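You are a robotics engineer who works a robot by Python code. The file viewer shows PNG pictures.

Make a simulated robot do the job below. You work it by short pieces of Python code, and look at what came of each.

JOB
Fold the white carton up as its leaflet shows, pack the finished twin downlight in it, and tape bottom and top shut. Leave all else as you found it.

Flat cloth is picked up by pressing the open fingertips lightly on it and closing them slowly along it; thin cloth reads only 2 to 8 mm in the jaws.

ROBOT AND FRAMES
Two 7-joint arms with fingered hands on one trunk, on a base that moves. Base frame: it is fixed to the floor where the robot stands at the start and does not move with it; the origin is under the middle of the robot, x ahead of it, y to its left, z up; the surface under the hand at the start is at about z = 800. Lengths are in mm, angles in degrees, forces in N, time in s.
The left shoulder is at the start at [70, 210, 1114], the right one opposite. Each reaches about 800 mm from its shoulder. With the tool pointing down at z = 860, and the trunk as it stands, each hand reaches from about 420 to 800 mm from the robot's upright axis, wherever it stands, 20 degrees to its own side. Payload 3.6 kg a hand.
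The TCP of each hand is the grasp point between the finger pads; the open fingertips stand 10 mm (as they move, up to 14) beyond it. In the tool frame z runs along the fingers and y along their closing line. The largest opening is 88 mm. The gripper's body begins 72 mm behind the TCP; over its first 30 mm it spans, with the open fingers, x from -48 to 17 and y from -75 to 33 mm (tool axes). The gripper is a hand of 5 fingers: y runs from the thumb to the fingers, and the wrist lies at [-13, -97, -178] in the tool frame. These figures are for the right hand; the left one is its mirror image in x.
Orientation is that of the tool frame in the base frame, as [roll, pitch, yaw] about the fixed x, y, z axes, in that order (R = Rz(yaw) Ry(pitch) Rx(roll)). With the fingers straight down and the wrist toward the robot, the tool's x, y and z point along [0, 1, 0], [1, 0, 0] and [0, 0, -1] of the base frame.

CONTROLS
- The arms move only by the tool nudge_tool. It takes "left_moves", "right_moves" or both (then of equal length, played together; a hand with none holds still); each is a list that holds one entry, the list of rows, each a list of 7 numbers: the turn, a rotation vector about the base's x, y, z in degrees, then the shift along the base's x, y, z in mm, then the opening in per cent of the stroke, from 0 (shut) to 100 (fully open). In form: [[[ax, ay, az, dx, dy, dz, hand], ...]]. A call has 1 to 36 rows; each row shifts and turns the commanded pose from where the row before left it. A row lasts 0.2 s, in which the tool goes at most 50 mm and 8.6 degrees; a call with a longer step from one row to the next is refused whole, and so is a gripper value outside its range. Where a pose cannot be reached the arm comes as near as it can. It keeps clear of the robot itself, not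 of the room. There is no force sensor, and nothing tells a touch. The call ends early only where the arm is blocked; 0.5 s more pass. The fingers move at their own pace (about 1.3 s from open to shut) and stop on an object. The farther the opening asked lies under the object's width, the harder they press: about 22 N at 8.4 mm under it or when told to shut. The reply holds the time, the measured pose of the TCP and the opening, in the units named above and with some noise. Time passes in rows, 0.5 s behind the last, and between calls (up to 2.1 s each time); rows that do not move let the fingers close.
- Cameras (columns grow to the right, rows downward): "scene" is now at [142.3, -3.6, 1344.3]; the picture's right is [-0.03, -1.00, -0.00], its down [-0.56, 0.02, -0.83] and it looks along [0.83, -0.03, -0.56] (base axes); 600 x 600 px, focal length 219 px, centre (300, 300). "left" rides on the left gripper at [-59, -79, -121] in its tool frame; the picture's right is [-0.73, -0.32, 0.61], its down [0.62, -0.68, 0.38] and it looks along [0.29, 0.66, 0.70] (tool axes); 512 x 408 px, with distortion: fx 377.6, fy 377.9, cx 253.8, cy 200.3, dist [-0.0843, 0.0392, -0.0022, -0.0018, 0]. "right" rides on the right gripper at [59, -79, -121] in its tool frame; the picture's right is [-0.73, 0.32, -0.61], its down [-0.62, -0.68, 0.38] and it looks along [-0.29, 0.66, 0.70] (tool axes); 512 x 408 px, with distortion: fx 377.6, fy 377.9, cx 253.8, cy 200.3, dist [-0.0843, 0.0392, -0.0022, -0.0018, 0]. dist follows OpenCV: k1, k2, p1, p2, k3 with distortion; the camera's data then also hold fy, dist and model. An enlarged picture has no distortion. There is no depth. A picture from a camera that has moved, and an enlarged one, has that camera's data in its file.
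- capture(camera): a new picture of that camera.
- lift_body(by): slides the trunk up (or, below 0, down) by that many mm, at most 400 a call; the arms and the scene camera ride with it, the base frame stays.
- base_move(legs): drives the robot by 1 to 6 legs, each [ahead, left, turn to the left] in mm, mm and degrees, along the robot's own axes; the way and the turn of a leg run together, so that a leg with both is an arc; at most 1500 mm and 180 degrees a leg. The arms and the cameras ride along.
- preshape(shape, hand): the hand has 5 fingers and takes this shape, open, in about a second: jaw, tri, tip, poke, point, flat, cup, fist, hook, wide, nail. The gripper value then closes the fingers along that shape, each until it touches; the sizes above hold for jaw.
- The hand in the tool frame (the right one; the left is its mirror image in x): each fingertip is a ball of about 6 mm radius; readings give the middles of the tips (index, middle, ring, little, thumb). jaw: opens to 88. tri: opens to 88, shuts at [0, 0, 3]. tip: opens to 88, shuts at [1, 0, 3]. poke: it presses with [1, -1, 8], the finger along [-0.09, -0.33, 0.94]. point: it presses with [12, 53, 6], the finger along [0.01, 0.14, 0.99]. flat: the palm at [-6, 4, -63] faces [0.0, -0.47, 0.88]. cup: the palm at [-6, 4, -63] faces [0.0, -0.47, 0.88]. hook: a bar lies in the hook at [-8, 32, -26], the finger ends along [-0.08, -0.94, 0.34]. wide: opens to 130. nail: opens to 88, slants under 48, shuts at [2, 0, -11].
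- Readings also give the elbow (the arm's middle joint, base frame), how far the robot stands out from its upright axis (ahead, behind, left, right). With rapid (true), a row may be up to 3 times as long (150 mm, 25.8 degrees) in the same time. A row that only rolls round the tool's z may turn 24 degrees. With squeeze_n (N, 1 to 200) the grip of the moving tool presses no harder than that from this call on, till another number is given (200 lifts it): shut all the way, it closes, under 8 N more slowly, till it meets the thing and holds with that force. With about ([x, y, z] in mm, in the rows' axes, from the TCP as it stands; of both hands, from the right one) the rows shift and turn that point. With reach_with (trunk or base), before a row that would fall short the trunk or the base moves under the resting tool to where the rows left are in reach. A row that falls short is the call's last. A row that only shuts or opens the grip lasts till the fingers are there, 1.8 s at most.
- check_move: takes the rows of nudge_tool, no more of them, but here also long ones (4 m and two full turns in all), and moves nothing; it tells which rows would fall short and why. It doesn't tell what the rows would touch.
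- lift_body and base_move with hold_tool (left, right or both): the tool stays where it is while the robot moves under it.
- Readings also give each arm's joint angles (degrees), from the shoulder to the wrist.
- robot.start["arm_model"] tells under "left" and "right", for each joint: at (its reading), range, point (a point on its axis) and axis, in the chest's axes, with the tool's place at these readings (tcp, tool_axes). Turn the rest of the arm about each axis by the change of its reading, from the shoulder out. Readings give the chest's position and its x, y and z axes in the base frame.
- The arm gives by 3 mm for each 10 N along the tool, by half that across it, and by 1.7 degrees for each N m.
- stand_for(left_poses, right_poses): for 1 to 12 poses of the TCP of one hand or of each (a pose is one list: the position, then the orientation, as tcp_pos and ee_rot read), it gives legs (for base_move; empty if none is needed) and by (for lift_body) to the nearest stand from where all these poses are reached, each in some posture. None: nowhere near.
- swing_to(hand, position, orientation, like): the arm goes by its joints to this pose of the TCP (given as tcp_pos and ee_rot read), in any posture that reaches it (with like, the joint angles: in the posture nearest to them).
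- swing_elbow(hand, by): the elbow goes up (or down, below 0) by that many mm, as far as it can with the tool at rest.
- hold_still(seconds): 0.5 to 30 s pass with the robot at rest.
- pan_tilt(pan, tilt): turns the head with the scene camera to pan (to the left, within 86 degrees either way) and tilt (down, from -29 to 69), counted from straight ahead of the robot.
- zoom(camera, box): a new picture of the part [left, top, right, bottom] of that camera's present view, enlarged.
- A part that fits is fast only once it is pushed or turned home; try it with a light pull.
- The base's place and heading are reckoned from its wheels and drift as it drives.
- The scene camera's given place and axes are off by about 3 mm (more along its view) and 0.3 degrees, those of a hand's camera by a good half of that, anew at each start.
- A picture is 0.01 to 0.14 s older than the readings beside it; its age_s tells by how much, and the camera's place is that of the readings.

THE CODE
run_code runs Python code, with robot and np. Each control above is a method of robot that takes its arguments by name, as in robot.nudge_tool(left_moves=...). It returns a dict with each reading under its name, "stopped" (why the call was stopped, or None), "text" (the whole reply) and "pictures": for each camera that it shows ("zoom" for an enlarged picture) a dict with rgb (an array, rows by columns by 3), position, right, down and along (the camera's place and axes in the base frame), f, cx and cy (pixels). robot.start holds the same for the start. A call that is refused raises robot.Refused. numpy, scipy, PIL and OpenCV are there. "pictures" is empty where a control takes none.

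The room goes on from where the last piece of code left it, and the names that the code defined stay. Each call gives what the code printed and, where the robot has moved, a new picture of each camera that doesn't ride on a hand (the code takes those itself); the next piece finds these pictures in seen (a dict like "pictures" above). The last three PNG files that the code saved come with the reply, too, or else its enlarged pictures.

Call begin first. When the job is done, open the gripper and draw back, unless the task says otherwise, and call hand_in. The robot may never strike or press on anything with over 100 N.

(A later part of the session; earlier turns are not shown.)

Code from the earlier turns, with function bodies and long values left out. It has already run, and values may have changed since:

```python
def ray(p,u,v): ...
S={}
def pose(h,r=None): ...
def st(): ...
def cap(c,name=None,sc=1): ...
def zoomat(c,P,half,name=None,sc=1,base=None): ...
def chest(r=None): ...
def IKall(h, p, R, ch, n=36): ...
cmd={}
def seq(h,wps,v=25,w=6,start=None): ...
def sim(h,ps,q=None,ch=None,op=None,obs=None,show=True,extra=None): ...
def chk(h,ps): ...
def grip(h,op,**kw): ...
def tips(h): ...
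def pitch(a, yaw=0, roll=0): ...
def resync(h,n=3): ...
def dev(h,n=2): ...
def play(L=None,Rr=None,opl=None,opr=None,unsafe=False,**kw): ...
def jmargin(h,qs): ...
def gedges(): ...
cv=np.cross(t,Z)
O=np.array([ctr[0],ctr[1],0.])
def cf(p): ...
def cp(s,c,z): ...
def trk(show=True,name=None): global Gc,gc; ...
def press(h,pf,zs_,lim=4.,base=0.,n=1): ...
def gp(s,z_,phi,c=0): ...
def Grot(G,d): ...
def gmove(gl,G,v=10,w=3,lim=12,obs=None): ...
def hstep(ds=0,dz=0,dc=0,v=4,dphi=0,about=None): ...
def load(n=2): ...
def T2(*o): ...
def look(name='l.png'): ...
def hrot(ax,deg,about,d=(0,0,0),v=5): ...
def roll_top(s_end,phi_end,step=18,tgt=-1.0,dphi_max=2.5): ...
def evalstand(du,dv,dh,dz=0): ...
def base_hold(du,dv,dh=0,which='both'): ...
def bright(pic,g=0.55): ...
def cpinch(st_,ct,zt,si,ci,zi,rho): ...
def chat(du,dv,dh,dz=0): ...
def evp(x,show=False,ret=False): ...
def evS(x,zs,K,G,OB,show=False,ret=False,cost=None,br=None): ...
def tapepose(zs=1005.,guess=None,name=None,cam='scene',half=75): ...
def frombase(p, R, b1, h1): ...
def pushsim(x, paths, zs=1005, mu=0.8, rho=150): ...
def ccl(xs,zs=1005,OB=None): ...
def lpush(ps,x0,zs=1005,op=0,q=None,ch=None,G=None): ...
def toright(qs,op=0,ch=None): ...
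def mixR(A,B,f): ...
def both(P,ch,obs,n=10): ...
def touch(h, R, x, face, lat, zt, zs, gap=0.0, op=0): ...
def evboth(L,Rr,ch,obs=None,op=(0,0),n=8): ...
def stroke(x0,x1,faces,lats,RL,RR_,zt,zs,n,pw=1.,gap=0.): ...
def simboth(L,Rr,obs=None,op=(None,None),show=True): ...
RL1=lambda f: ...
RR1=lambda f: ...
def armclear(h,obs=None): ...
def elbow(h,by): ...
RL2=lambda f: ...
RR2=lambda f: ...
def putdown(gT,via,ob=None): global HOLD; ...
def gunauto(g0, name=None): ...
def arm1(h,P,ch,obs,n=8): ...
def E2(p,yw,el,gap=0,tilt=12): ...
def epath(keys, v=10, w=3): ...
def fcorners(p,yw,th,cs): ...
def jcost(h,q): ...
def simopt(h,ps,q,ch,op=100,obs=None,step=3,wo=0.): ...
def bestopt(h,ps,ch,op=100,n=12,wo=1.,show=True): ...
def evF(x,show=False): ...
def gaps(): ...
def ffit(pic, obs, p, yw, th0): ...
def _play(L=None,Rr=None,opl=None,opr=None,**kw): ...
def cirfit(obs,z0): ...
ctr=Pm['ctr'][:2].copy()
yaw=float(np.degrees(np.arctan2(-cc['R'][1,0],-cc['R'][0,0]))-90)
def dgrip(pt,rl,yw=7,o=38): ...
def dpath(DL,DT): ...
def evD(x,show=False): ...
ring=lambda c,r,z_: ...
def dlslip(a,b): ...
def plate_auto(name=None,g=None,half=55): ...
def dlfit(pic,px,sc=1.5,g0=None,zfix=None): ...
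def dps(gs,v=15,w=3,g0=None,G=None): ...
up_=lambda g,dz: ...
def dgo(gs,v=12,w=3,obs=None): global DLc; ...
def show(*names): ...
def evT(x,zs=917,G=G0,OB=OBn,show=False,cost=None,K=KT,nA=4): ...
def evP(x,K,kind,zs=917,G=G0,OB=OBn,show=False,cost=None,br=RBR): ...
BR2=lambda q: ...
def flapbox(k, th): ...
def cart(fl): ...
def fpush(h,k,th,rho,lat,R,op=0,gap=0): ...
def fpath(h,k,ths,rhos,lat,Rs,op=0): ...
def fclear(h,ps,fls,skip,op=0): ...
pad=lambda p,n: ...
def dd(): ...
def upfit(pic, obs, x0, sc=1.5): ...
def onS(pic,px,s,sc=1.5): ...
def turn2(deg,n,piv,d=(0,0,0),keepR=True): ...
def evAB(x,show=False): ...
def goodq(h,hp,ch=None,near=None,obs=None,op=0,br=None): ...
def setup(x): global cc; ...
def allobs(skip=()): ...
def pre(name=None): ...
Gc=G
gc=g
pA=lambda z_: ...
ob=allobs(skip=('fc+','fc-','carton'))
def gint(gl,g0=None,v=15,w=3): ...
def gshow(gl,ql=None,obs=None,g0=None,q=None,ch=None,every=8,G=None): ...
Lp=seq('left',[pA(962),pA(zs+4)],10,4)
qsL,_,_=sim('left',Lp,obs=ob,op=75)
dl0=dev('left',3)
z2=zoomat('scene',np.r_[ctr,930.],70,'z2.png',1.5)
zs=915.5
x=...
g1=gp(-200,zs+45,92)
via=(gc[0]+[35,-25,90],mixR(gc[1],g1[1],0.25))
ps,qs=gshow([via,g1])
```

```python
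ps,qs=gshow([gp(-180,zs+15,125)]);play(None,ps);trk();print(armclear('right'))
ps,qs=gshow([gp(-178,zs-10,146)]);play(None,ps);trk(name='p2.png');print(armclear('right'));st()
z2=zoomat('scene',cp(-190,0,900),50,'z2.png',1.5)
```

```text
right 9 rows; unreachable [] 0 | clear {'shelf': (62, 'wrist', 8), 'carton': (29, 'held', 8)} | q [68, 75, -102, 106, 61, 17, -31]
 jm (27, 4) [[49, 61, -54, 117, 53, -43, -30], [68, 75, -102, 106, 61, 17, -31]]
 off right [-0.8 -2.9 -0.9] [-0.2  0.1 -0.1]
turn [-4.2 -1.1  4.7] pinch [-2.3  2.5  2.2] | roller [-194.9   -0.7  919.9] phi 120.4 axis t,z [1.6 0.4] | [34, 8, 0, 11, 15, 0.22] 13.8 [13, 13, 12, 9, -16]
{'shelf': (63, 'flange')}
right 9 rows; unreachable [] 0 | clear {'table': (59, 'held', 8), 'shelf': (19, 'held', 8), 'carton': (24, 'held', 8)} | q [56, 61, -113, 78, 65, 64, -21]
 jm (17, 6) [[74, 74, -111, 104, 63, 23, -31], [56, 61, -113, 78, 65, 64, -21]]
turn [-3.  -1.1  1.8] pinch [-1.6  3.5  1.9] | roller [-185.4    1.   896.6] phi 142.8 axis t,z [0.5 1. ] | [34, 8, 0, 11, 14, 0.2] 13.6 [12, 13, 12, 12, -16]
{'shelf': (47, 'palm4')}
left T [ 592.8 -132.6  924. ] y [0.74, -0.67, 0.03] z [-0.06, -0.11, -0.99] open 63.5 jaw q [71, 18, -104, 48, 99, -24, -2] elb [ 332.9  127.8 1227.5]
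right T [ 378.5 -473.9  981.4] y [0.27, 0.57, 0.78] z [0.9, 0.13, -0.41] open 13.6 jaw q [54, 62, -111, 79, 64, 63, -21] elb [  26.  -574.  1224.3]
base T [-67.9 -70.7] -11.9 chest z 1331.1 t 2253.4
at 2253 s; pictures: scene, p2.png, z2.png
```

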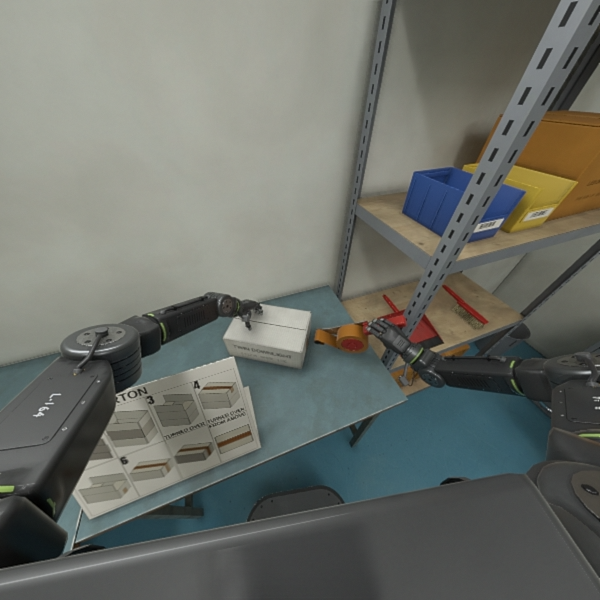

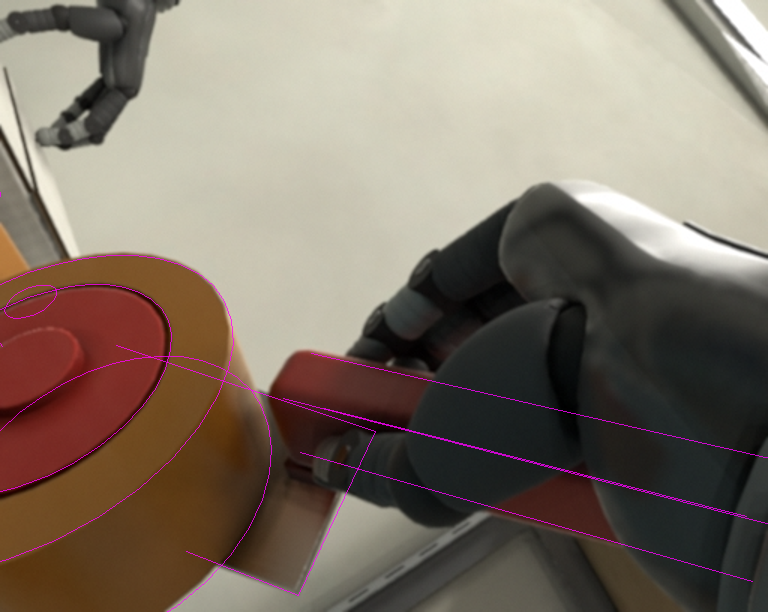

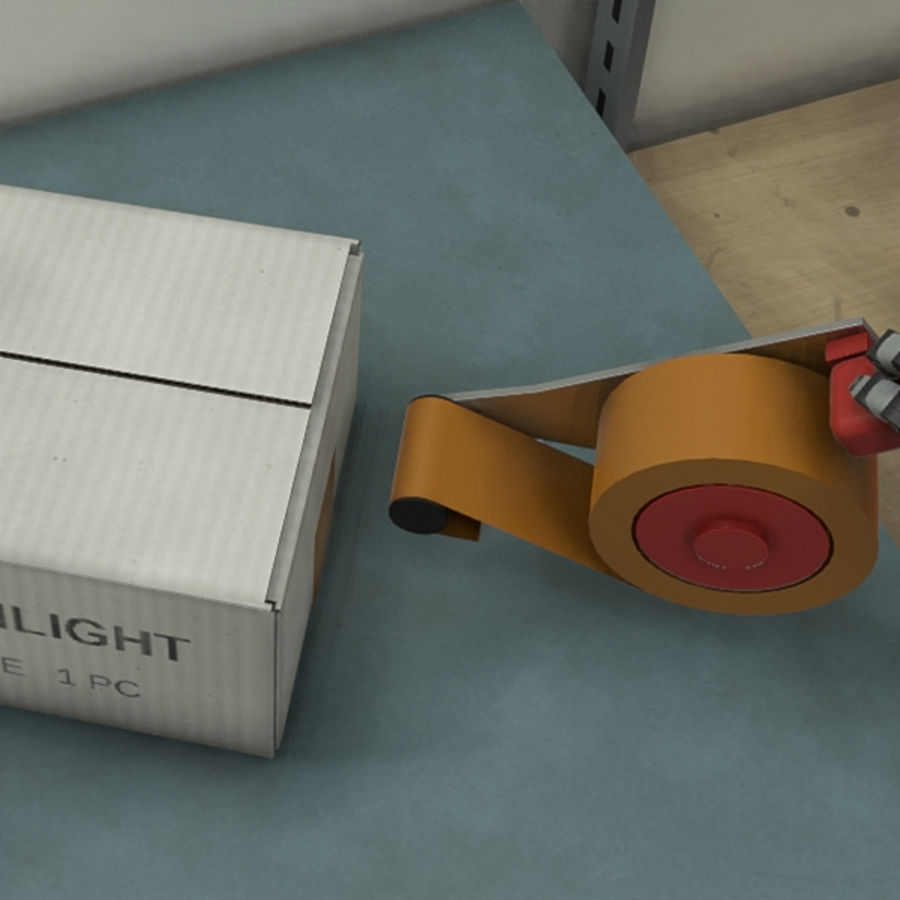

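```python
def onC(pic,px,c,sc=1.5):
    o,e=ray(pic,px[0]/sc,px[1]/sc);lam=(c-(o-O)@cv)/(e@cv);return cf(o+lam*e).round(1)
print(onC(z2,(418,516),-24.5),onS(z2,(418,516),-185.4))
elbow('right',-80);print(pose('right')[0]-cmd['right'][0]);trk()
gmove([gp(-168,zs-48,146)],Gc,v=8,w=2,obs=allobs(skip=('carton',)));trk()
gmove([gp(-168,zs-48,146)],Gc,v=8,w=2,obs=allobs(skip=('carton',)));trk();print(armclear('right'))
z2=zoomat('scene',cp(-165,0,880),50,'z2.png',1.5);d0=dev('right',3);print(d0)
```

```text
[-183.   -24.5  889.9] [-185.4  -58.6  940.2]
right q [9, 56, -41, 79, 21, 46, 2] {'shelf': (48, 'palm4')}
[-0.8 -1.3 -1.2]
turn [-4.4 -0.8  1.6] pinch [-1.9  4.2  2.2] | roller [-185.2    1.8  894. ] phi 142.8 axis t,z [-0.6 -0.1] | [34, 8, 0, 11, 14, 0.24] 13.1 [13, 13, 12, 11, -16]
 q [12, 48, -44, 66, 18, 54, 3] to left (200, 'gun', 'i', 4) {'table': (21, 'held', 4), 'shelf': (22, 'held', 0)}
turn [-5.3 -0.6  2.3] pinch [-2.9  3.9  2. ] | roller [-167.6    2.6  868.9] phi 146.6 axis t,z [-0.7 -0.7] | [34, 8, 0, 11, 14, 0.21] 13.1 [13, 13, 12, 11, -17]
 off right [-0.1 -2.2 -1.2] [ 0.2  0.1 -0.3]
 q [13, 48, -44, 66, 17, 55, 3] to left (200, 'gun', 'i', 0) {'table': (21, 'held', 0), 'shelf': (28, 'held', 0)}
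turn [-5.2 -0.8  2.2] pinch [-1.1  4.3  1.4] | roller [-171.6    0.4  867. ] phi 146.0 axis t,z [-0.1 -0.1] | [34, 8, 0, 11, 14, 0.23] 13.1 [13, 13, 12, 11, -17]
{'table': (71, 'cam'), 'shelf': (50, 'palm4')}
(array([-0.2, -2.3, -1.3]), array([ 0.1,  0.1, -0.2]))
at 2259 s; pictures: scene, z2.png
```

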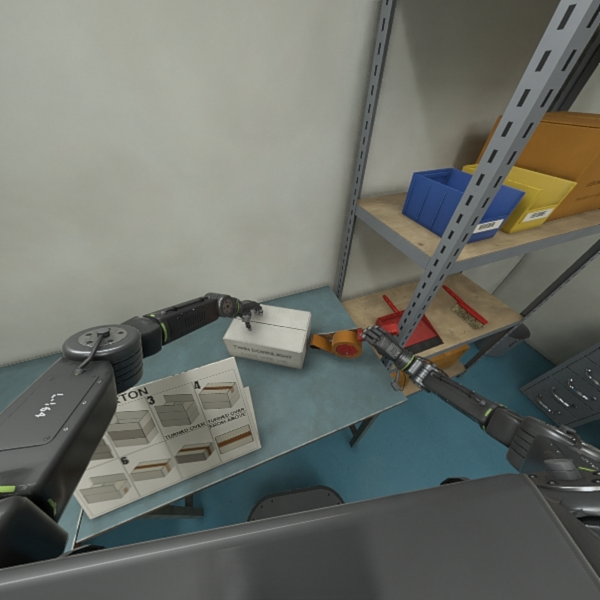

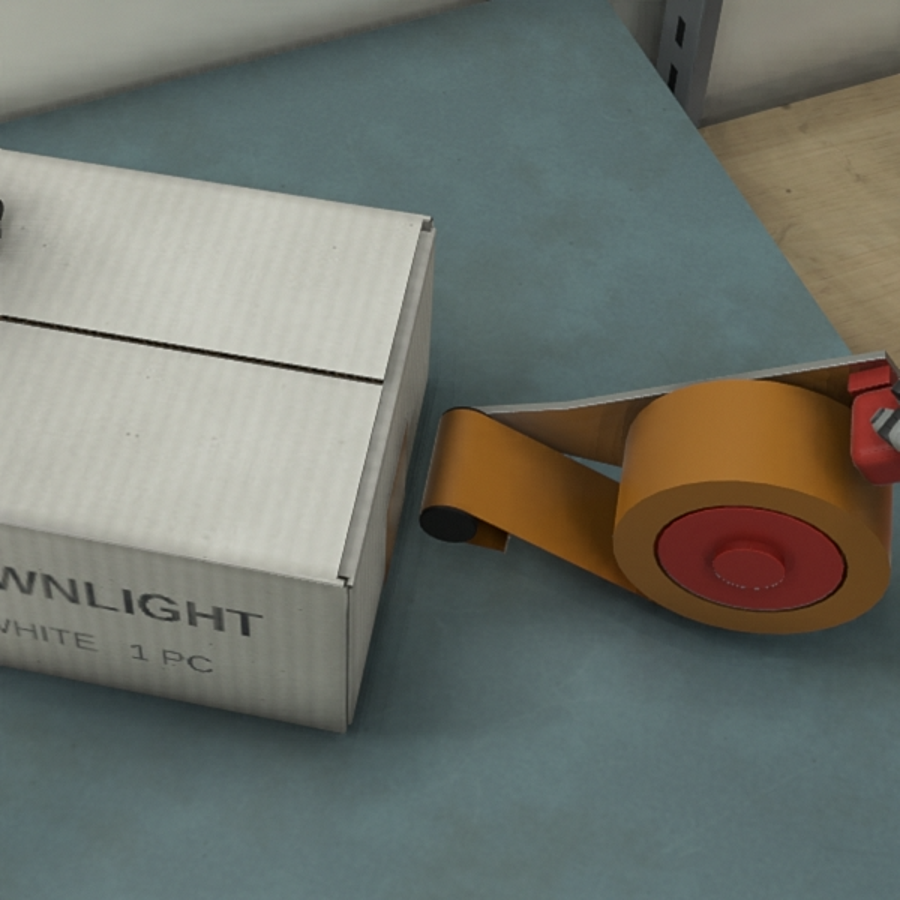

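```python
print(onC(z2,(448,523),-25))
hstep(ds=16);trk();print(load())
for i in range(8):
    hstep(ds=2.5,dz=2.2);trk();l=load();print(l)
    if float(l[2][2:])<-0.45: break
z2=zoomat('scene',cp(-165,0,880),50,'z2.png',1.5)
```

```text
[-167.4  -25.   863.7]
turn [-4.6 -0.7  1.1] pinch [-0.8  2.1  2.5] | roller [-155.3    0.4  865.6] phi 144.9 axis t,z [0.4 0.4] | [34, 8, 0, 11, 14, 0.25] 13.1 [13, 13, 12, 11, -17]
('dp', [1.1, -0.5, 0.0], 'M -0.00')
 off right [-1.  -2.4 -0.3] [-0.1  0.1 -0.2]
turn [-4.5 -0.9  0.2] pinch [-0.7  3.5  3.3] | roller [-156.6    1.   864.5] phi 143.7 axis t,z [0.4 0.4] | [33, 8, 0, 11, 13, 0.23] 13.1 [12, 13, 12, 11, -17]
('dp', [-0.3, -0.4, 1.0], 'M -0.08')
 off right [-1.4 -2.5 -0.8] [-0.2  0.3 -0.4]
turn [-3.5 -0.9 -0.6] pinch [-1.7  4.3  2.7] | roller [-155.4    0.3  862.2] phi 142.8 axis t,z [0.8 1.3] | [33, 8, 0, 11, 13, 0.24] 13.1 [12, 13, 13, 14, -17]
('dp', [-0.5, -0.4, 1.0], 'M -0.20')
 off right [-1.9 -3.  -0.4] [-0.5  0.4 -0.4]
turn [-3.7 -1.  -1.5] pinch [-0.4  4.3  2.5] | roller [-156.4   -0.2  862.3] phi 141.6 axis t,z [0.8 1.1] | [32, 8, 0, 11, 13, 0.23] 13.1 [12, 13, 13, 14, -17]
('dp', [-1.5, -0.9, 0.9], 'M -0.35')
 off right [-1.6 -3.9 -0.8] [-0.7  0.4 -0.6]
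turn [-1.7 -1.7 -2.2] pinch [-3.2  3.8  3.9] | roller [-153.5   -0.5  860.2] phi 140.6 axis t,z [2.4 2.3] | [32, 8, 0, 11, 12, 0.21] 13.8 [11, 12, 13, 13, -18]
('dp', [-2.1, -0.5, 0.4], 'M -0.50')
at 2268 s; pictures: scene, z2.png
```

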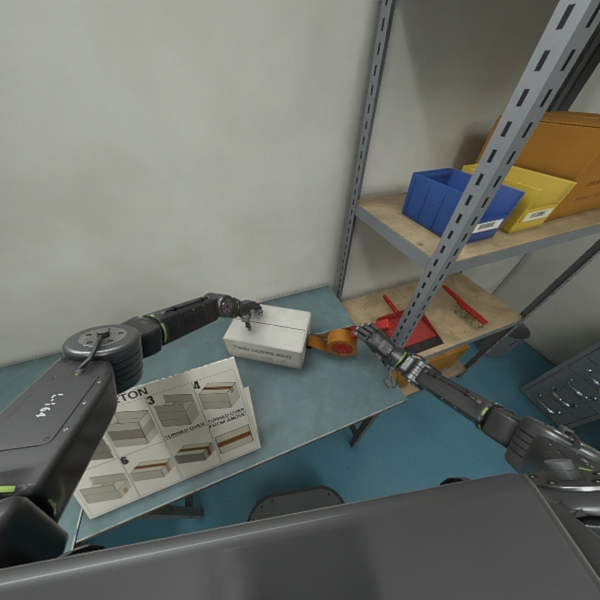

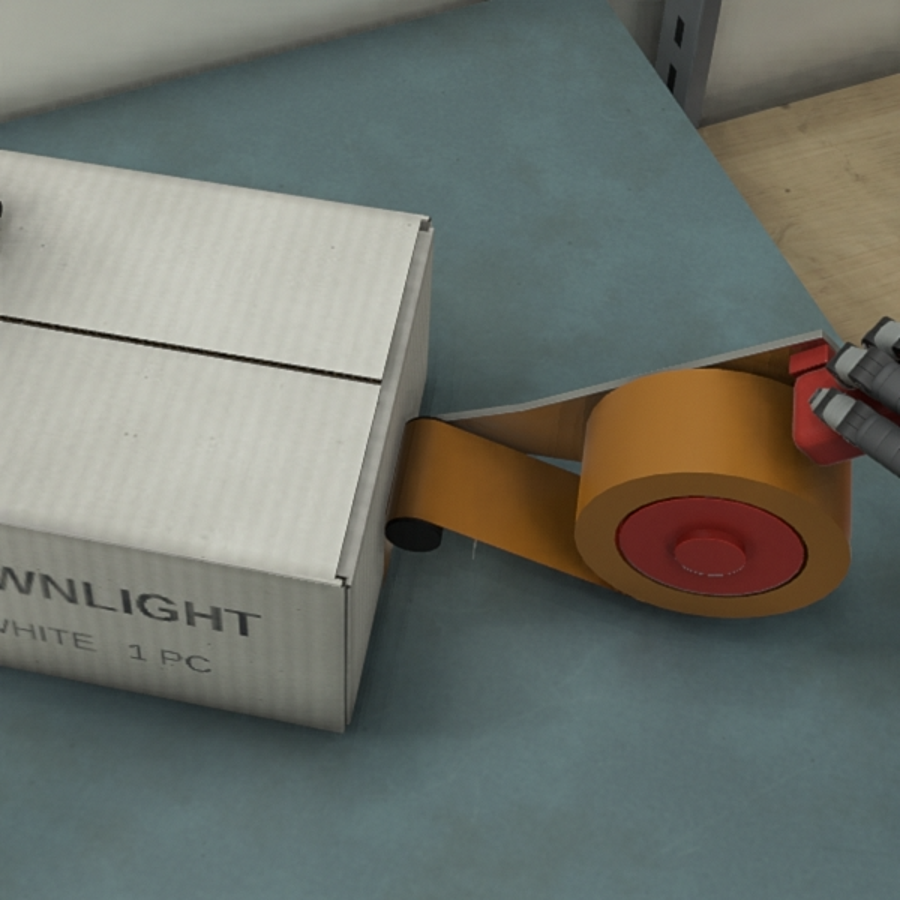

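```python
for i in range(8):
    zr=cf(gc[0])[2]
    if zr>zs-11: break
    M=float(load()[2][2:]);ds=0.8 if M>-0.42 else (-0.6 if M<-0.62 else 0)
    hstep(ds=ds,dz=min(13,zs-8-zr));trk();print(load())
z2=zoomat('scene',cp(-165,0,890),50,'z2.png',1.5)
```

```text
off right [-1.7 -1.7 -2.1] [-0.9  0.7 -0.4]
turn [-3.2 -1.9 -2.4] pinch [-2.8  6.   1.4] | roller [-154.3   -4.3  868.7] phi 140.1 axis t,z [1.7 0.9] | [32, 8, 0, 11, 13, 0.21] 13.4 [11, 12, 12, 13, -18]
('dp', [-1.5, -0.4, -0.7], 'M -0.59')
 off right [-2.1 -3.9 -2.4] [-0.8  0.6 -0.5]
turn [-3.4 -1.9 -2.5] pinch [-2.   5.5  2.6] | roller [-156.5   -2.1  882.5] phi 140.2 axis t,z [1.5 0.8] | [32, 8, 0, 11, 13, 0.24] 13.5 [11, 12, 12, 14, -18]
('dp', [-2.4, -0.7, -0.9], 'M -0.59')
 off right [-0.8 -3.7 -2.7] [-0.8  0.6 -0.5]
turn [-4.  -2.1 -2.5] pinch [-2.7  4.8  1. ] | roller [-154.7   -3.2  895.2] phi 140.1 axis t,z [1.3 0.1] | [32, 8, 0, 11, 13, 0.26] 13.8 [11, 12, 12, 12, -18]
('dp', [-2.0, -0.5, -1.3], 'M -0.53')
 off right [-1.  -2.9 -1.4] [-0.9  0.6 -0.5]
turn [-4.5 -2.  -2.5] pinch [-2.8  7.2  1.6] | roller [-155.5   -2.3  906.8] phi 140.1 axis t,z [ 0.9 -0.1] | [32, 8, 0, 11, 13, 0.22] 13.2 [11, 12, 12, 13, -18]
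('dp', [-0.9, -0.6, 0.0], 'M -0.62')
at 2282 s; pictures: scene, z2.png
```

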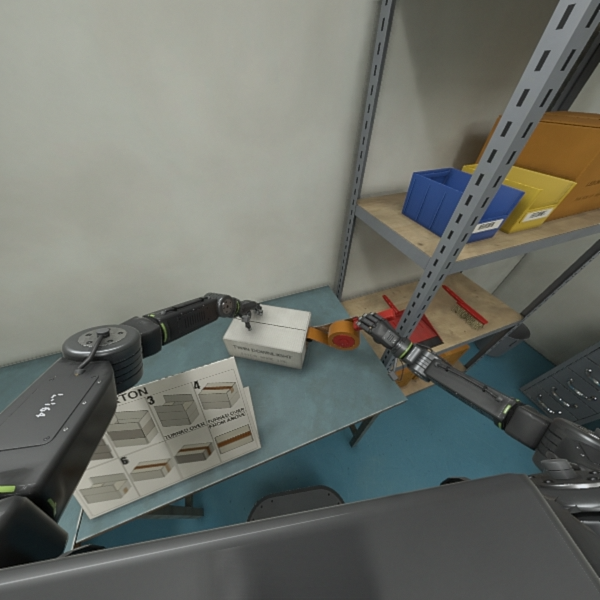

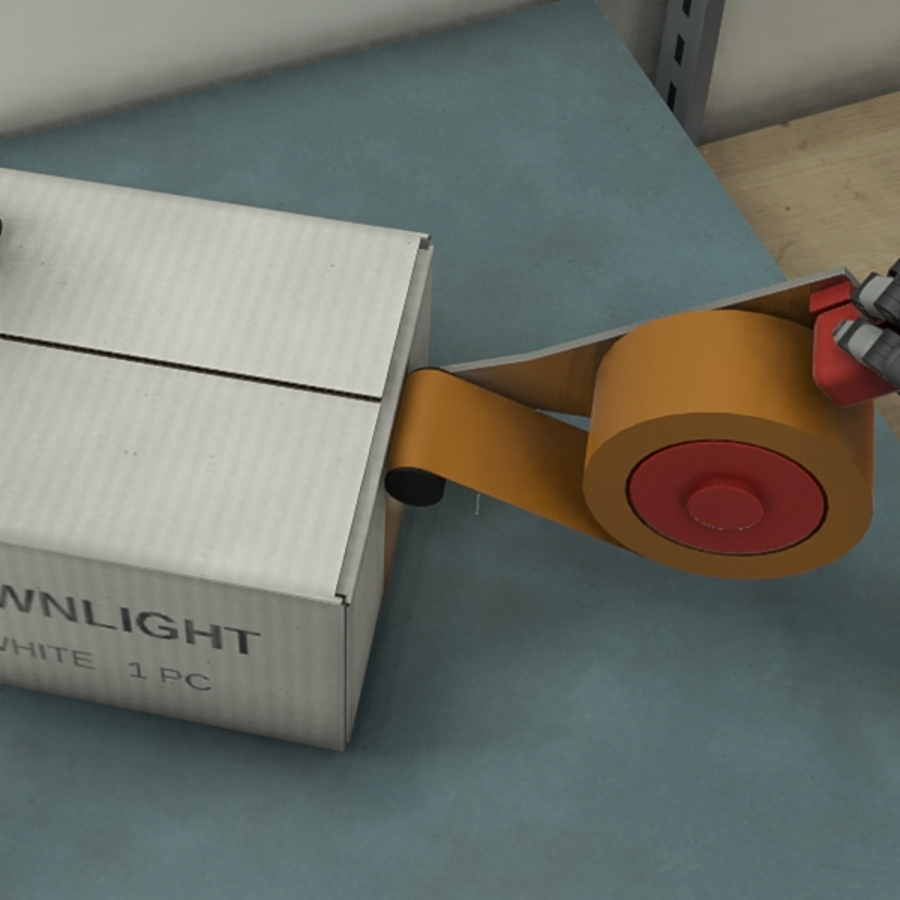

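```python
hstep(dz=3);trk();print(load())
hstep(ds=-13,dz=-8);trk();print(load())
z1=zoomat('scene',cp(-165,0,890),50,'z1.png',1.2)
ob=allobs(skip=('carton',))
ps,qs=gshow([gp(-158,zs+16,130),gp(-150,zs+24,100),gp(-134,zs+24,72)],obs=ob);print(chk('right',ps)[:80])
```

```text
off right [-1.1 -2.7 -2.7] [-0.9  0.6 -0.5]
turn [-4.3 -2.2 -2.8] pinch [-2.7  5.   3.2] | roller [-154.6   -1.6  909.7] phi 139.8 axis t,z [ 1.2 -0.1] | [32, 8, 0, 11, 13, 0.25] 13.2 [11, 12, 12, 13, -18]
('dp', [-0.7, -0.4, -1.4], 'M -0.51')
turn [-12.8  -0.5   3.1] pinch [-2.4  3.9 -0.8] | roller [-155.4    3.5  924.1] phi 146.9 axis t,z [-4.5 -6.2] | [34, 8, 0, 11, 15, 0.33] 13.1 [15, 14, 12, 11, -14]
('dp', [1.2, -0.5, 0.4], 'M 0.04')
right 27 rows; unreachable [] 0 | clear {'shelf': (42, 'held', 0)} | q [123, 12, -146, 95, 82, -17, -11]
 jm (1, 3) [[11, 55, -40, 83, 19, 42, 3], [29, 67, -54, 101, 5, 18, 14], [109, 54, -133, 111, 1, -8, 41], [123, 19, -146, 100, 62, -15, 6]]
every row is in reach
right fingertips at the last pose, as now bent (base frame
at 2286 s; pictures: scene, z1.png
```

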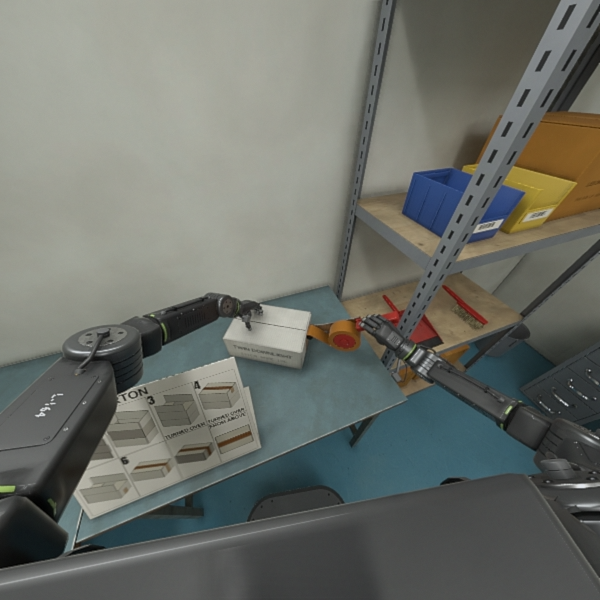

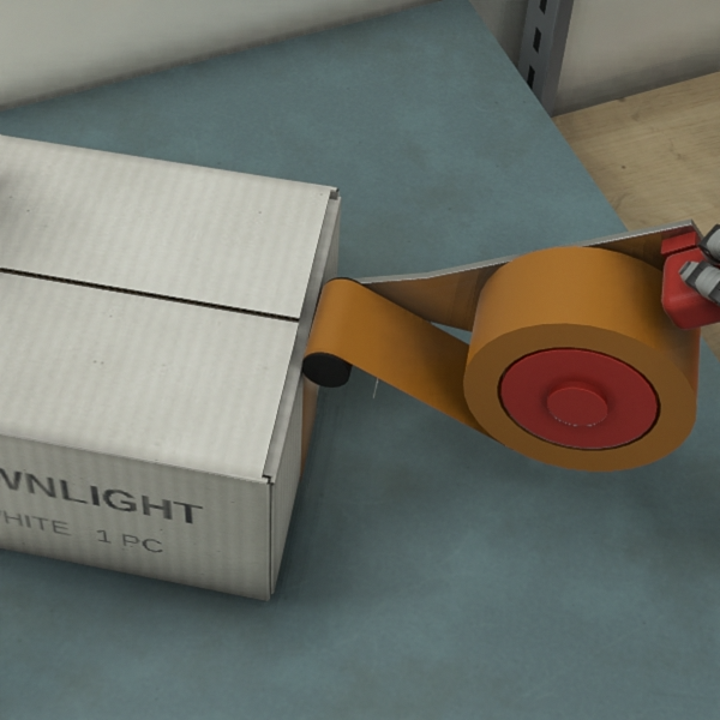

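```python
trk()
ps,qs=gshow([gp(-158,zs+16,130)],obs=ob);play(None,ps);trk();print(np.round(S['right_joint angles']).tolist(),armclear('right'))
ps,qs=gshow([gp(-155,zs+22,115)],obs=ob);play(None,ps);trk();print(np.round(S['right_joint angles']).tolist(),armclear('right'))
z1=zoomat('scene',cp(-165,0,930),60,'z1.png',1.2);cap('right','r.png',1.5);
```

```text
turn [-9.2 -1.6  1.6] pinch [-3.7  3.5  1.1] | roller [-155.9   -0.2  919.7] phi 145.4 axis t,z [-1.8 -3.8] | [34, 8, 0, 11, 14, 0.26] 13.1 [14, 12, 12, 11, -15]
right 6 rows; unreachable [] 0 | clear {'shelf': (43, 'held', 0)} | q [16, 64, -43, 98, 15, 24, 4]
 jm (40, 6) [[10, 56, -40, 84, 20, 41, 2]]
 off right [-1.5 -1.7 -1.8] [ 0.3 -0.1 -0. ]
turn [-7.6 -2.1  1.3] pinch [-2.4  2.1  3.1] | roller [-159.8   -1.5  931.8] phi 130.0 axis t,z [1.6 0.5] | [34, 8, 0, 11, 13, 0.19] 12.8 [14, 12, 12, 11, -15]
[15.0, 64.0, -42.0, 98.0, 15.0, 24.0, 4.0] {'shelf': (60, 'wrist')}
right 6 rows; unreachable [] 0 | clear {'shelf': (59, 'wrist', 0)} | q [46, 70, -69, 111, 8, -1, 15]
 jm (33, 4) [[18, 65, -44, 100, 14, 20, 5]]
 off right [-1.3 -3.7 -0.2] [ 0.1 -0.2  0.1]
turn [-6.9 -2.2  1.7] pinch [-3.8  1.4  2.3] | roller [-156.2   -0.7  937.3] phi 115.5 axis t,z [0.7 0.3] | [33, 8, 0, 11, 13, 0.27] 13.6 [14, 13, 13, 11, -15]
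[44.0, 70.0, -67.0, 111.0, 9.0, -0.0, 15.0] {'shelf': (73, 'wrist')}
at 2289 s; pictures: scene, z1.png, r.png
```

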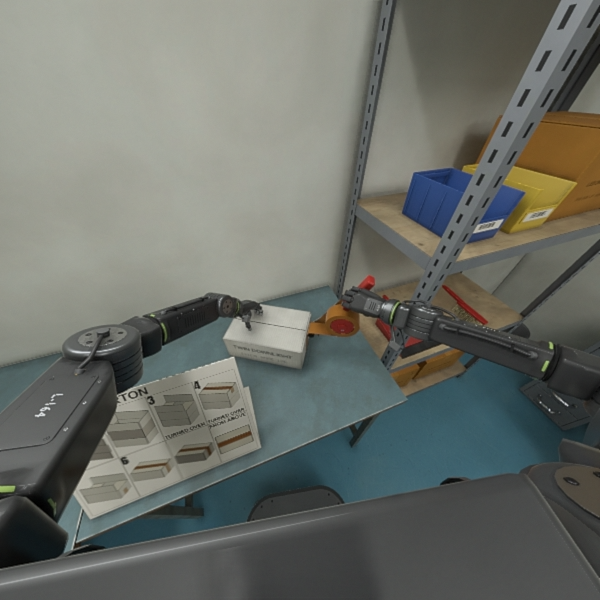

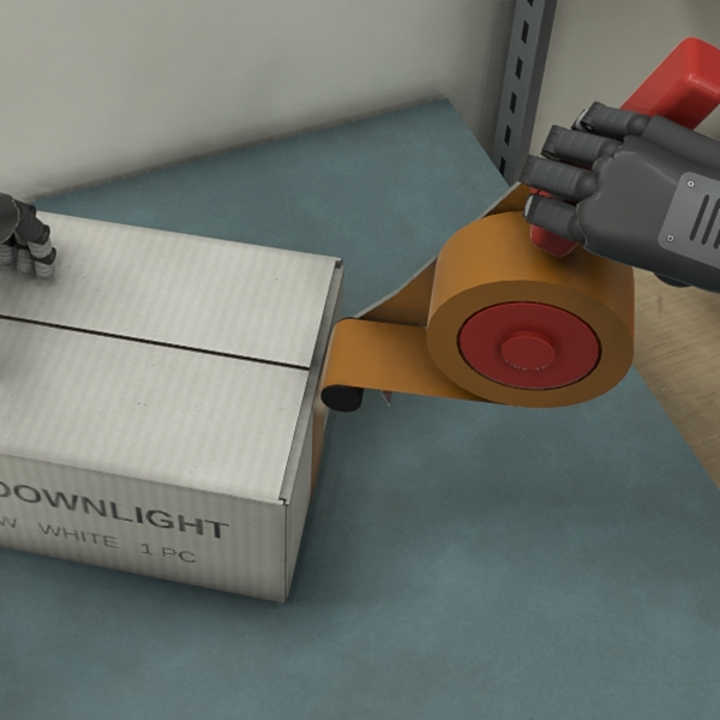

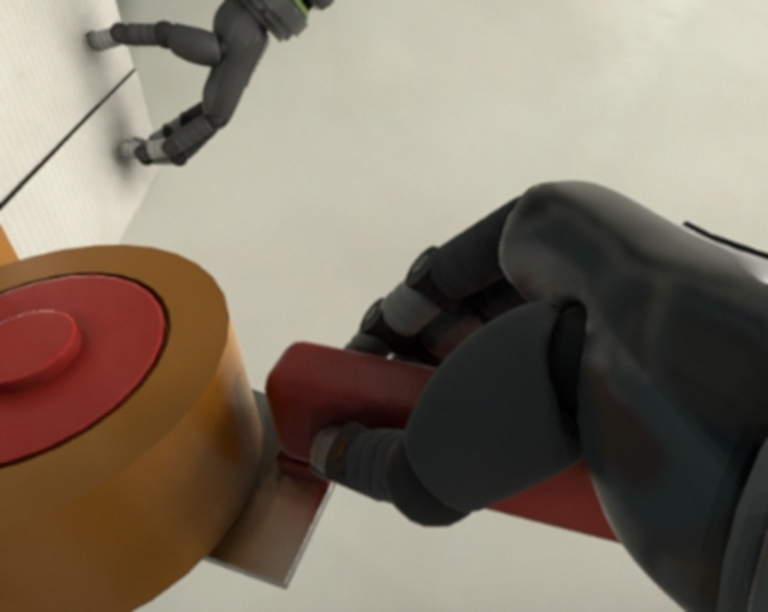

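```python
ps,qs=gshow([gp(-152,zs+24,104)],obs=ob);play(None,ps);trk();print(np.round(S['right_joint angles']).tolist(),armclear('right'))
p,R=pose('right')
for q,m,e in IKall('right',p,R,chest(),24):
    if abs(q[6])<100 and m>10: print(q.round().astype(int).tolist(),round(m),e.round())
print(S['right_elbow'])
```

```text
right 4 rows; unreachable [] 0 | clear {} | q [81, 65, -101, 114, 23, -16, 9]
 jm (30, 4) [[56, 70, -79, 112, 10, -4, 15]]
 off right [-0.6 -2.9 -0. ] [ 0.2 -0.2  0.1]
turn [-6.6 -2.   2.9] pinch [-4.3  1.9  0.4] | roller [-151.2   -0.4  940.8] phi 105.5 axis t,z [0.4 0.3] | [34, 8, 0, 11, 14, 0.3] 13.7 [14, 13, 12, 11, -15]
[80.0, 66.0, -100.0, 115.0, 23.0, -15.0, 8.0] {}
[101, 61, -126, 114, -12, -14, 51] 21 [  63. -583. 1347.]
[74, 66, -94, 114, 30, -16, 0] 30 [  40. -587. 1290.]
[47, 63, -60, 114, 49, -24, -29] 30 [  24. -577. 1232.]
[29, 54, -36, 114, 56, -35, -45] 30 [  14. -553. 1176.]
[20, 44, -21, 114, 56, -45, -56] 30 [  12. -516. 1127.]
[16, 32, -10, 114, 55, -56, -66] 25 [  18. -470. 1088.]
[15, 20, -1, 114, 51, -66, -75] 15 [  32. -416. 1061.]
[140.3, -572.9, 1303.2]
at 2291 s; pictures: scene
```

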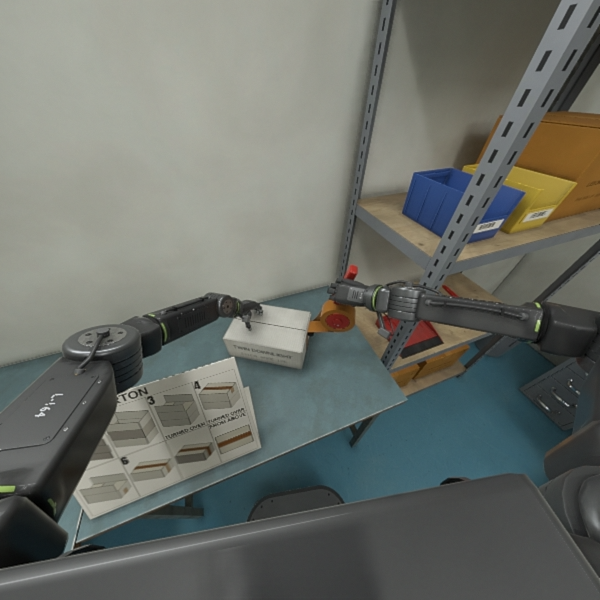

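```python
elbow('right',-55);print(pose('right')[0]-cmd['right'][0]);trk()
ps,qs=gshow([gp(-146,zs+26,88)],obs=ob);play(None,ps);trk();print(np.round(S['right_joint angles']).tolist(),armclear('right'))
ps,qs=gshow([gp(-136,zs+25,72)],obs=ob);play(None,ps);trk();print(np.round(S['right_joint angles']).tolist(),armclear('right'))
z1=zoomat('scene',cp(-120,0,950),65,'z1.png',1.5);cap('left','l.png',1.5);d0=dev('right',3)
```

```text
right q [57, 65, -72, 115, 44, -21, -20] {}
[-0.3 -2.5 -0.3]
turn [-6.6 -2.1  2.7] pinch [-4.1  2.   0.5] | roller [-151.1   -0.8  940.5] phi 105.3 axis t,z [0.5 0.2] | [34, 8, 0, 11, 14, 0.25] 13.7 [14, 13, 12, 11, -15]
right 6 rows; unreachable [] 0 | clear {} | q [70, 49, -76, 111, 47, -49, -24]
 jm (29, 4) [[60, 63, -73, 115, 45, -26, -21]]
turn [-6.1 -1.6  4.8] pinch [-4.6  3.  -0.4] | roller [-141.     0.5  942.3] phi 90.3 axis t,z [0.4 0.4] | [34, 8, 0, 11, 15, 0.35] 13.7 [14, 13, 12, 11, -15]
[67.0, 49.0, -73.0, 112.0, 46.0, -50.0, -25.0] {}
right 7 rows; unreachable [] 0 | clear {} | q [76, 29, -79, 96, 49, -69, -29]
 jm (12, 6) [[68, 46, -74, 110, 47, -53, -25]]
turn [-6.3 -1.1  7.6] pinch [-3.2  3.1  2.1] | roller [-127.5    4.4  940.1] phi 74.9 axis t,z [0.3 0.6] | [34, 8, 0, 11, 15, 0.24] 13.3 [15, 13, 11, 11, -15]
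[76.0, 30.0, -79.0, 98.0, 48.0, -70.0, -29.0] {}
at 2298 s; pictures: scene, z1.png, l.png
```

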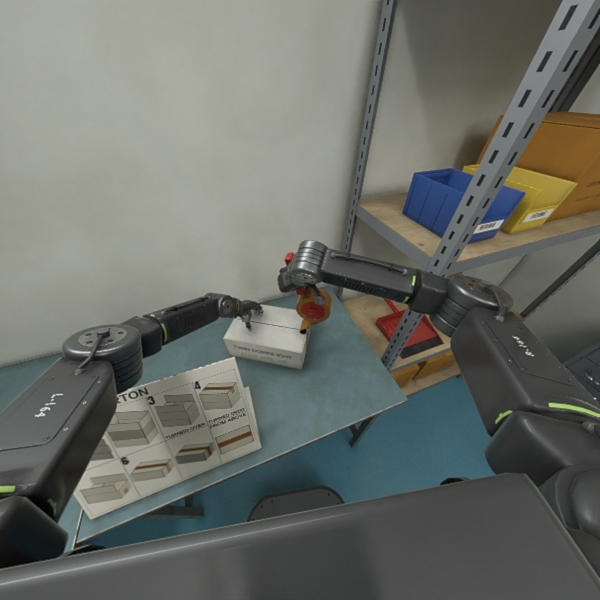

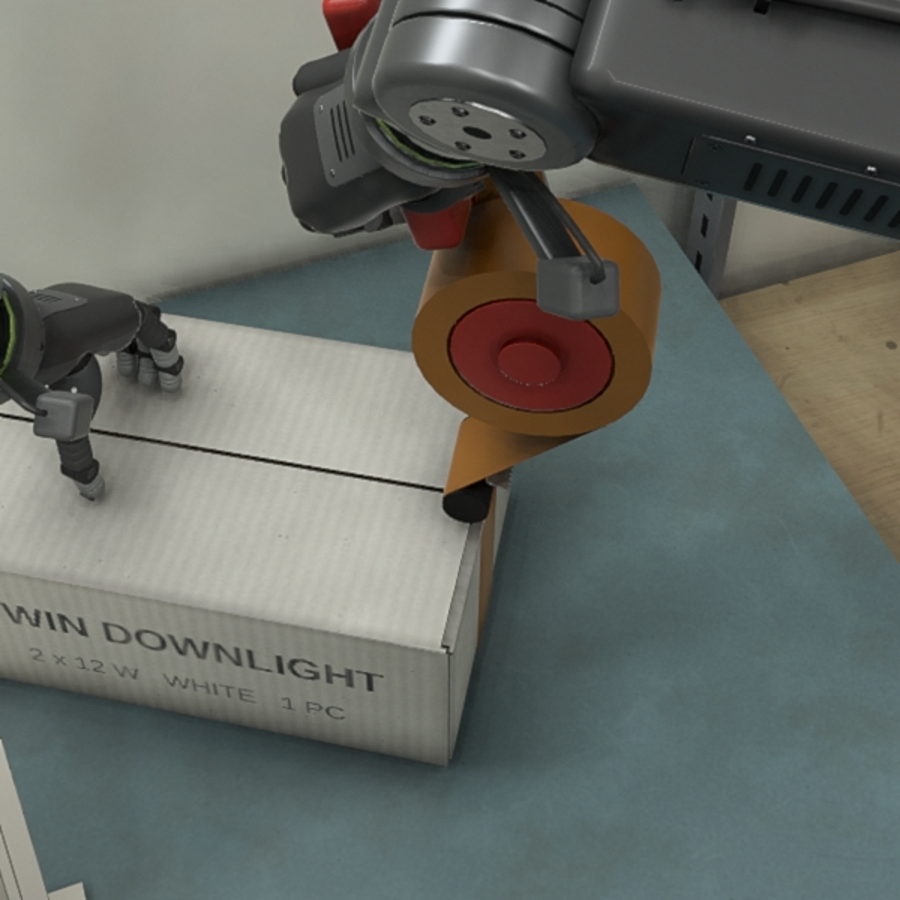

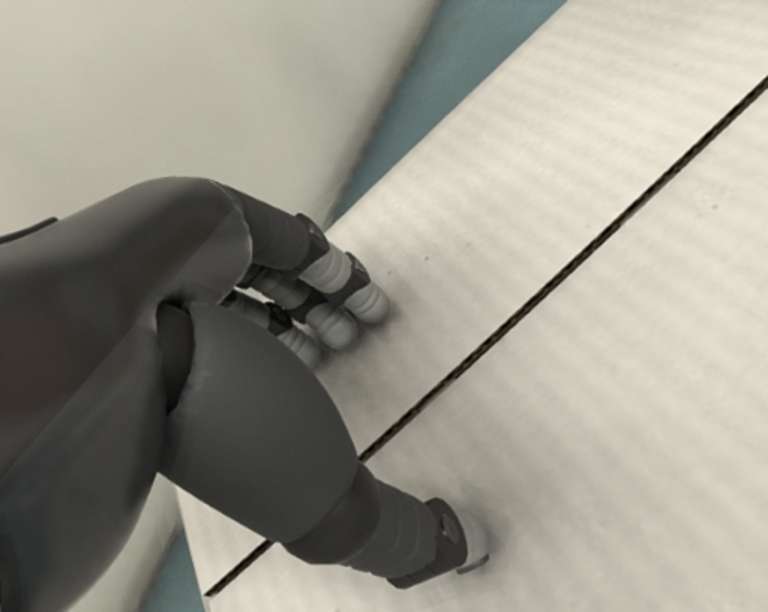

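```python
elbow('right',45);trk()
r=cf(gc[0]);hstep(ds=-134-r[0],dc=-r[1]*0.8,dz=-3);trk();d0=dev('right',4)
for i in range(7):
    hstep(dz=-2.5);trk();l=load(3);print(l)
    if l[1][2]>1.7: break
z1=zoomat('scene',cp(-120,0,950),65,'z1.png',1.5)
```

```text
right q [88, 30, -93, 98, 54, -62, -22] {}
turn [-6.8 -1.3  9.2] pinch [-2.5  3.   2.2] | roller [-122.7    4.3  940.3] phi 76.4 axis t,z [-0.3  0.6] | [34, 8, 0, 11, 16, 0.24] 14.1 [15, 13, 12, 10, -14]
 off right [-1.7 -2.  -1.3] [ 0.  -0.2  0.3]
turn [-4.4 -2.4  7.1] pinch [-4.3  1.9  1.9] | roller [-141.1   -4.9  935.2] phi 74.3 axis t,z [ 1.6 -1.2] | [34, 8, 0, 11, 15, 0.22] 14.8 [14, 13, 12, 12, -15]
turn [-5.9 -1.7  8.5] pinch [-2.9  3.3  1.2] | roller [-136.7   -1.8  935.1] phi 75.8 axis t,z [ 0.4 -0.1] | [34, 8, 0, 11, 15, 0.22] 14.4 [14, 13, 12, 9, -15]
('dp', [0.8, 0.6, 0.8], 'M 0.00')
 off right [-0.8 -3.2 -1.5] [ 0.  -0.2  0.3]
turn [-6.7 -1.3  8.8] pinch [-1.6  1.5  0.6] | roller [-134.9   -0.2  931.9] phi 76.1 axis t,z [-0.2  0.5] | [34, 8, 0, 11, 16, 0.29] 14.1 [15, 14, 13, 9, -14]
('dp', [-0.4, 1.1, -0.4], 'M 0.03')
 off right [-1.5 -2.1 -0.8] [ 0.  -0.3  0.4]
turn [-3.9 -2.5  7.8] pinch [-5.3  1.5  3.6] | roller [-138.7   -3.7  927. ] phi 75.0 axis t,z [ 2.1 -1.4] | [34, 8, 0, 11, 15, 0.26] 14.4 [14, 13, 13, 10, -16]
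('dp', [0.2, 0.2, 0.5], 'M 0.03')
 off right [-1.3 -2.4 -0.1] [-0.2 -0.3  0.4]
turn [-3.9 -2.6  7.6] pinch [-4.8  1.4  3.4] | roller [-139.7   -3.7  925.7] phi 74.7 axis t,z [ 2.2 -1.5] | [34, 8, 0, 11, 15, 0.22] 13.7 [14, 13, 13, 10, -16]
('dp', [0.0, 0.5, 1.2], 'M -0.06')
 off right [-2.4 -2.8 -0.3] [-0.2 -0.3  0.4]
turn [-4.2 -2.5  7.1] pinch [-3.7 -0.5  3. ] | roller [-140.1   -4.3  923.3] phi 74.2 axis t,z [ 1.9 -1.2] | [34, 8, 0, 11, 15, 0.24] 14.4 [14, 13, 12, 10, -16]
('dp', [-1.0, -0.3, 0.9], 'M -0.12')
 off right [-2.  -1.9 -0.8] [-0.2 -0.2  0.5]
turn [-4.9 -2.5  6.5] pinch [-4.4  2.   1.4] | roller [-143.9   -5.2  920.9] phi 73.5 axis t,z [ 1.3 -1. ] | [34, 8, 0, 11, 15, 0.23] 14.2 [14, 13, 12, 10, -15]
('dp', [0.1, -0.4, 0.3], 'M -0.12')
turn [-5.3 -2.6  6.1] pinch [-4.6  2.8  0.5] | roller [-145.8   -3.9  919. ] phi 73.0 axis t,z [ 0.7 -0.9] | [34, 8, 0, 11, 15, 0.25] 14.2 [14, 13, 12, 10, -15]
('dp', [0.5, 1.7, 0.6], 'M -0.16')
at 2317 s; pictures: scene, z1.png
```

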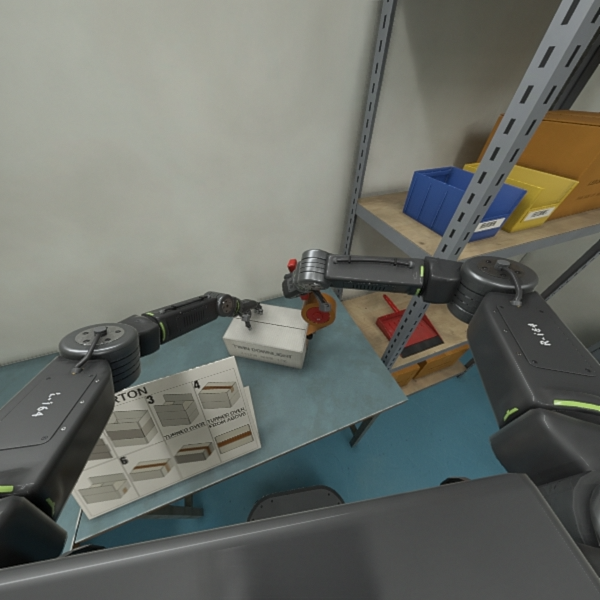

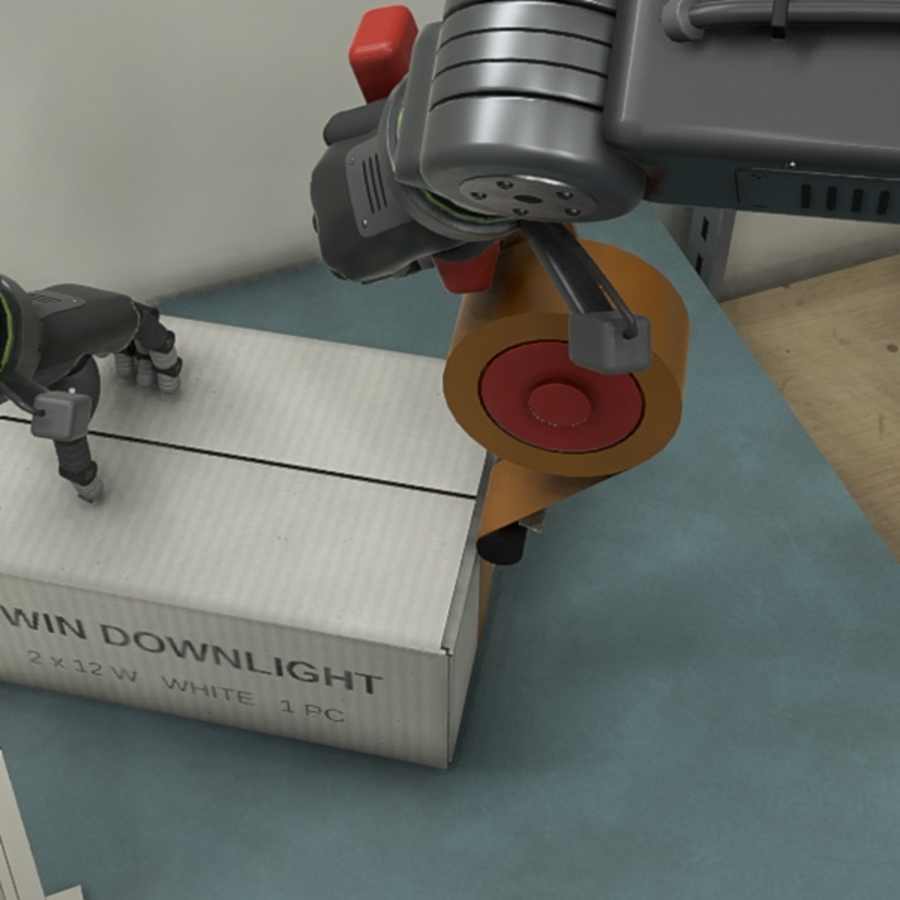

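```python
print(onC(z1,(501,545),-25.5),onC(z1,(501,545),-30))
hstep(dz=15);hstep(ds=13,dc=2);trk();d0=dev('right',4)
z1=zoomat('scene',cp(-120,0,930),45,'z1.png',1.2)
for i in range(5):
    hstep(dz=-2.5);trk();l=load(3);print(l)
    if l[1][2]>1.7: break
z2=zoomat('scene',cp(-120,0,930),45,'z2.png',1.5)
```

```text
[-152.5  -25.5  914.8] [-153.1  -30.   921.2]
 off right [-2.5 -3.4  0.5] [ 0.  -0.2  0.3]
 off right [-0.7 -3.5  0.2] [ 0.  -0.2  0.3]
turn [-5.7 -1.5 10.8] pinch [-5.5  0.3  1.3] | roller [-116.1    1.   931.7] phi 78.1 axis t,z [ 0.6 -0.1] | [34, 8, 0, 11, 15, 0.26] 14.3 [14, 13, 11, 8, -15]
turn [-5.2 -1.8 10.5] pinch [-4.4  2.4  1.9] | roller [-116.3   -0.4  931.6] phi 77.9 axis t,z [ 1.1 -0.4] | [34, 8, 0, 11, 15, 0.23] 14.3 [14, 13, 11, 8, -15]
('dp', [1.7, -1.4, 0.2], 'M 0.03')
 off right [-1.6 -2.1  1.7] [-0.1 -0.3  0.4]
turn [-5.7 -1.6 10.4] pinch [-3.2  2.6  0.6] | roller [-118.1   -0.8  931.3] phi 77.6 axis t,z [ 0.7 -0. ] | [34, 8, 0, 11, 16, 0.27] 13.8 [15, 13, 10, 8, -15]
('dp', [0.3, -1.0, 1.4], 'M 0.03')
 off right [-0.8 -0.3  3.6] [-0.  -0.5  0.5]
turn [-4.9 -1.4 10. ] pinch [-4.   2.9  0.8] | roller [-117.5   -0.6  930.1] phi 77.4 axis t,z [ 1.7 -0. ] | [34, 8, 0, 11, 16, 0.24] 13.6 [15, 13, 10, 8, -15]
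('dp', [2.6, -2.0, 3.5], 'M 0.06')
at 2329 s; pictures: scene, z1.png, z2.png
```

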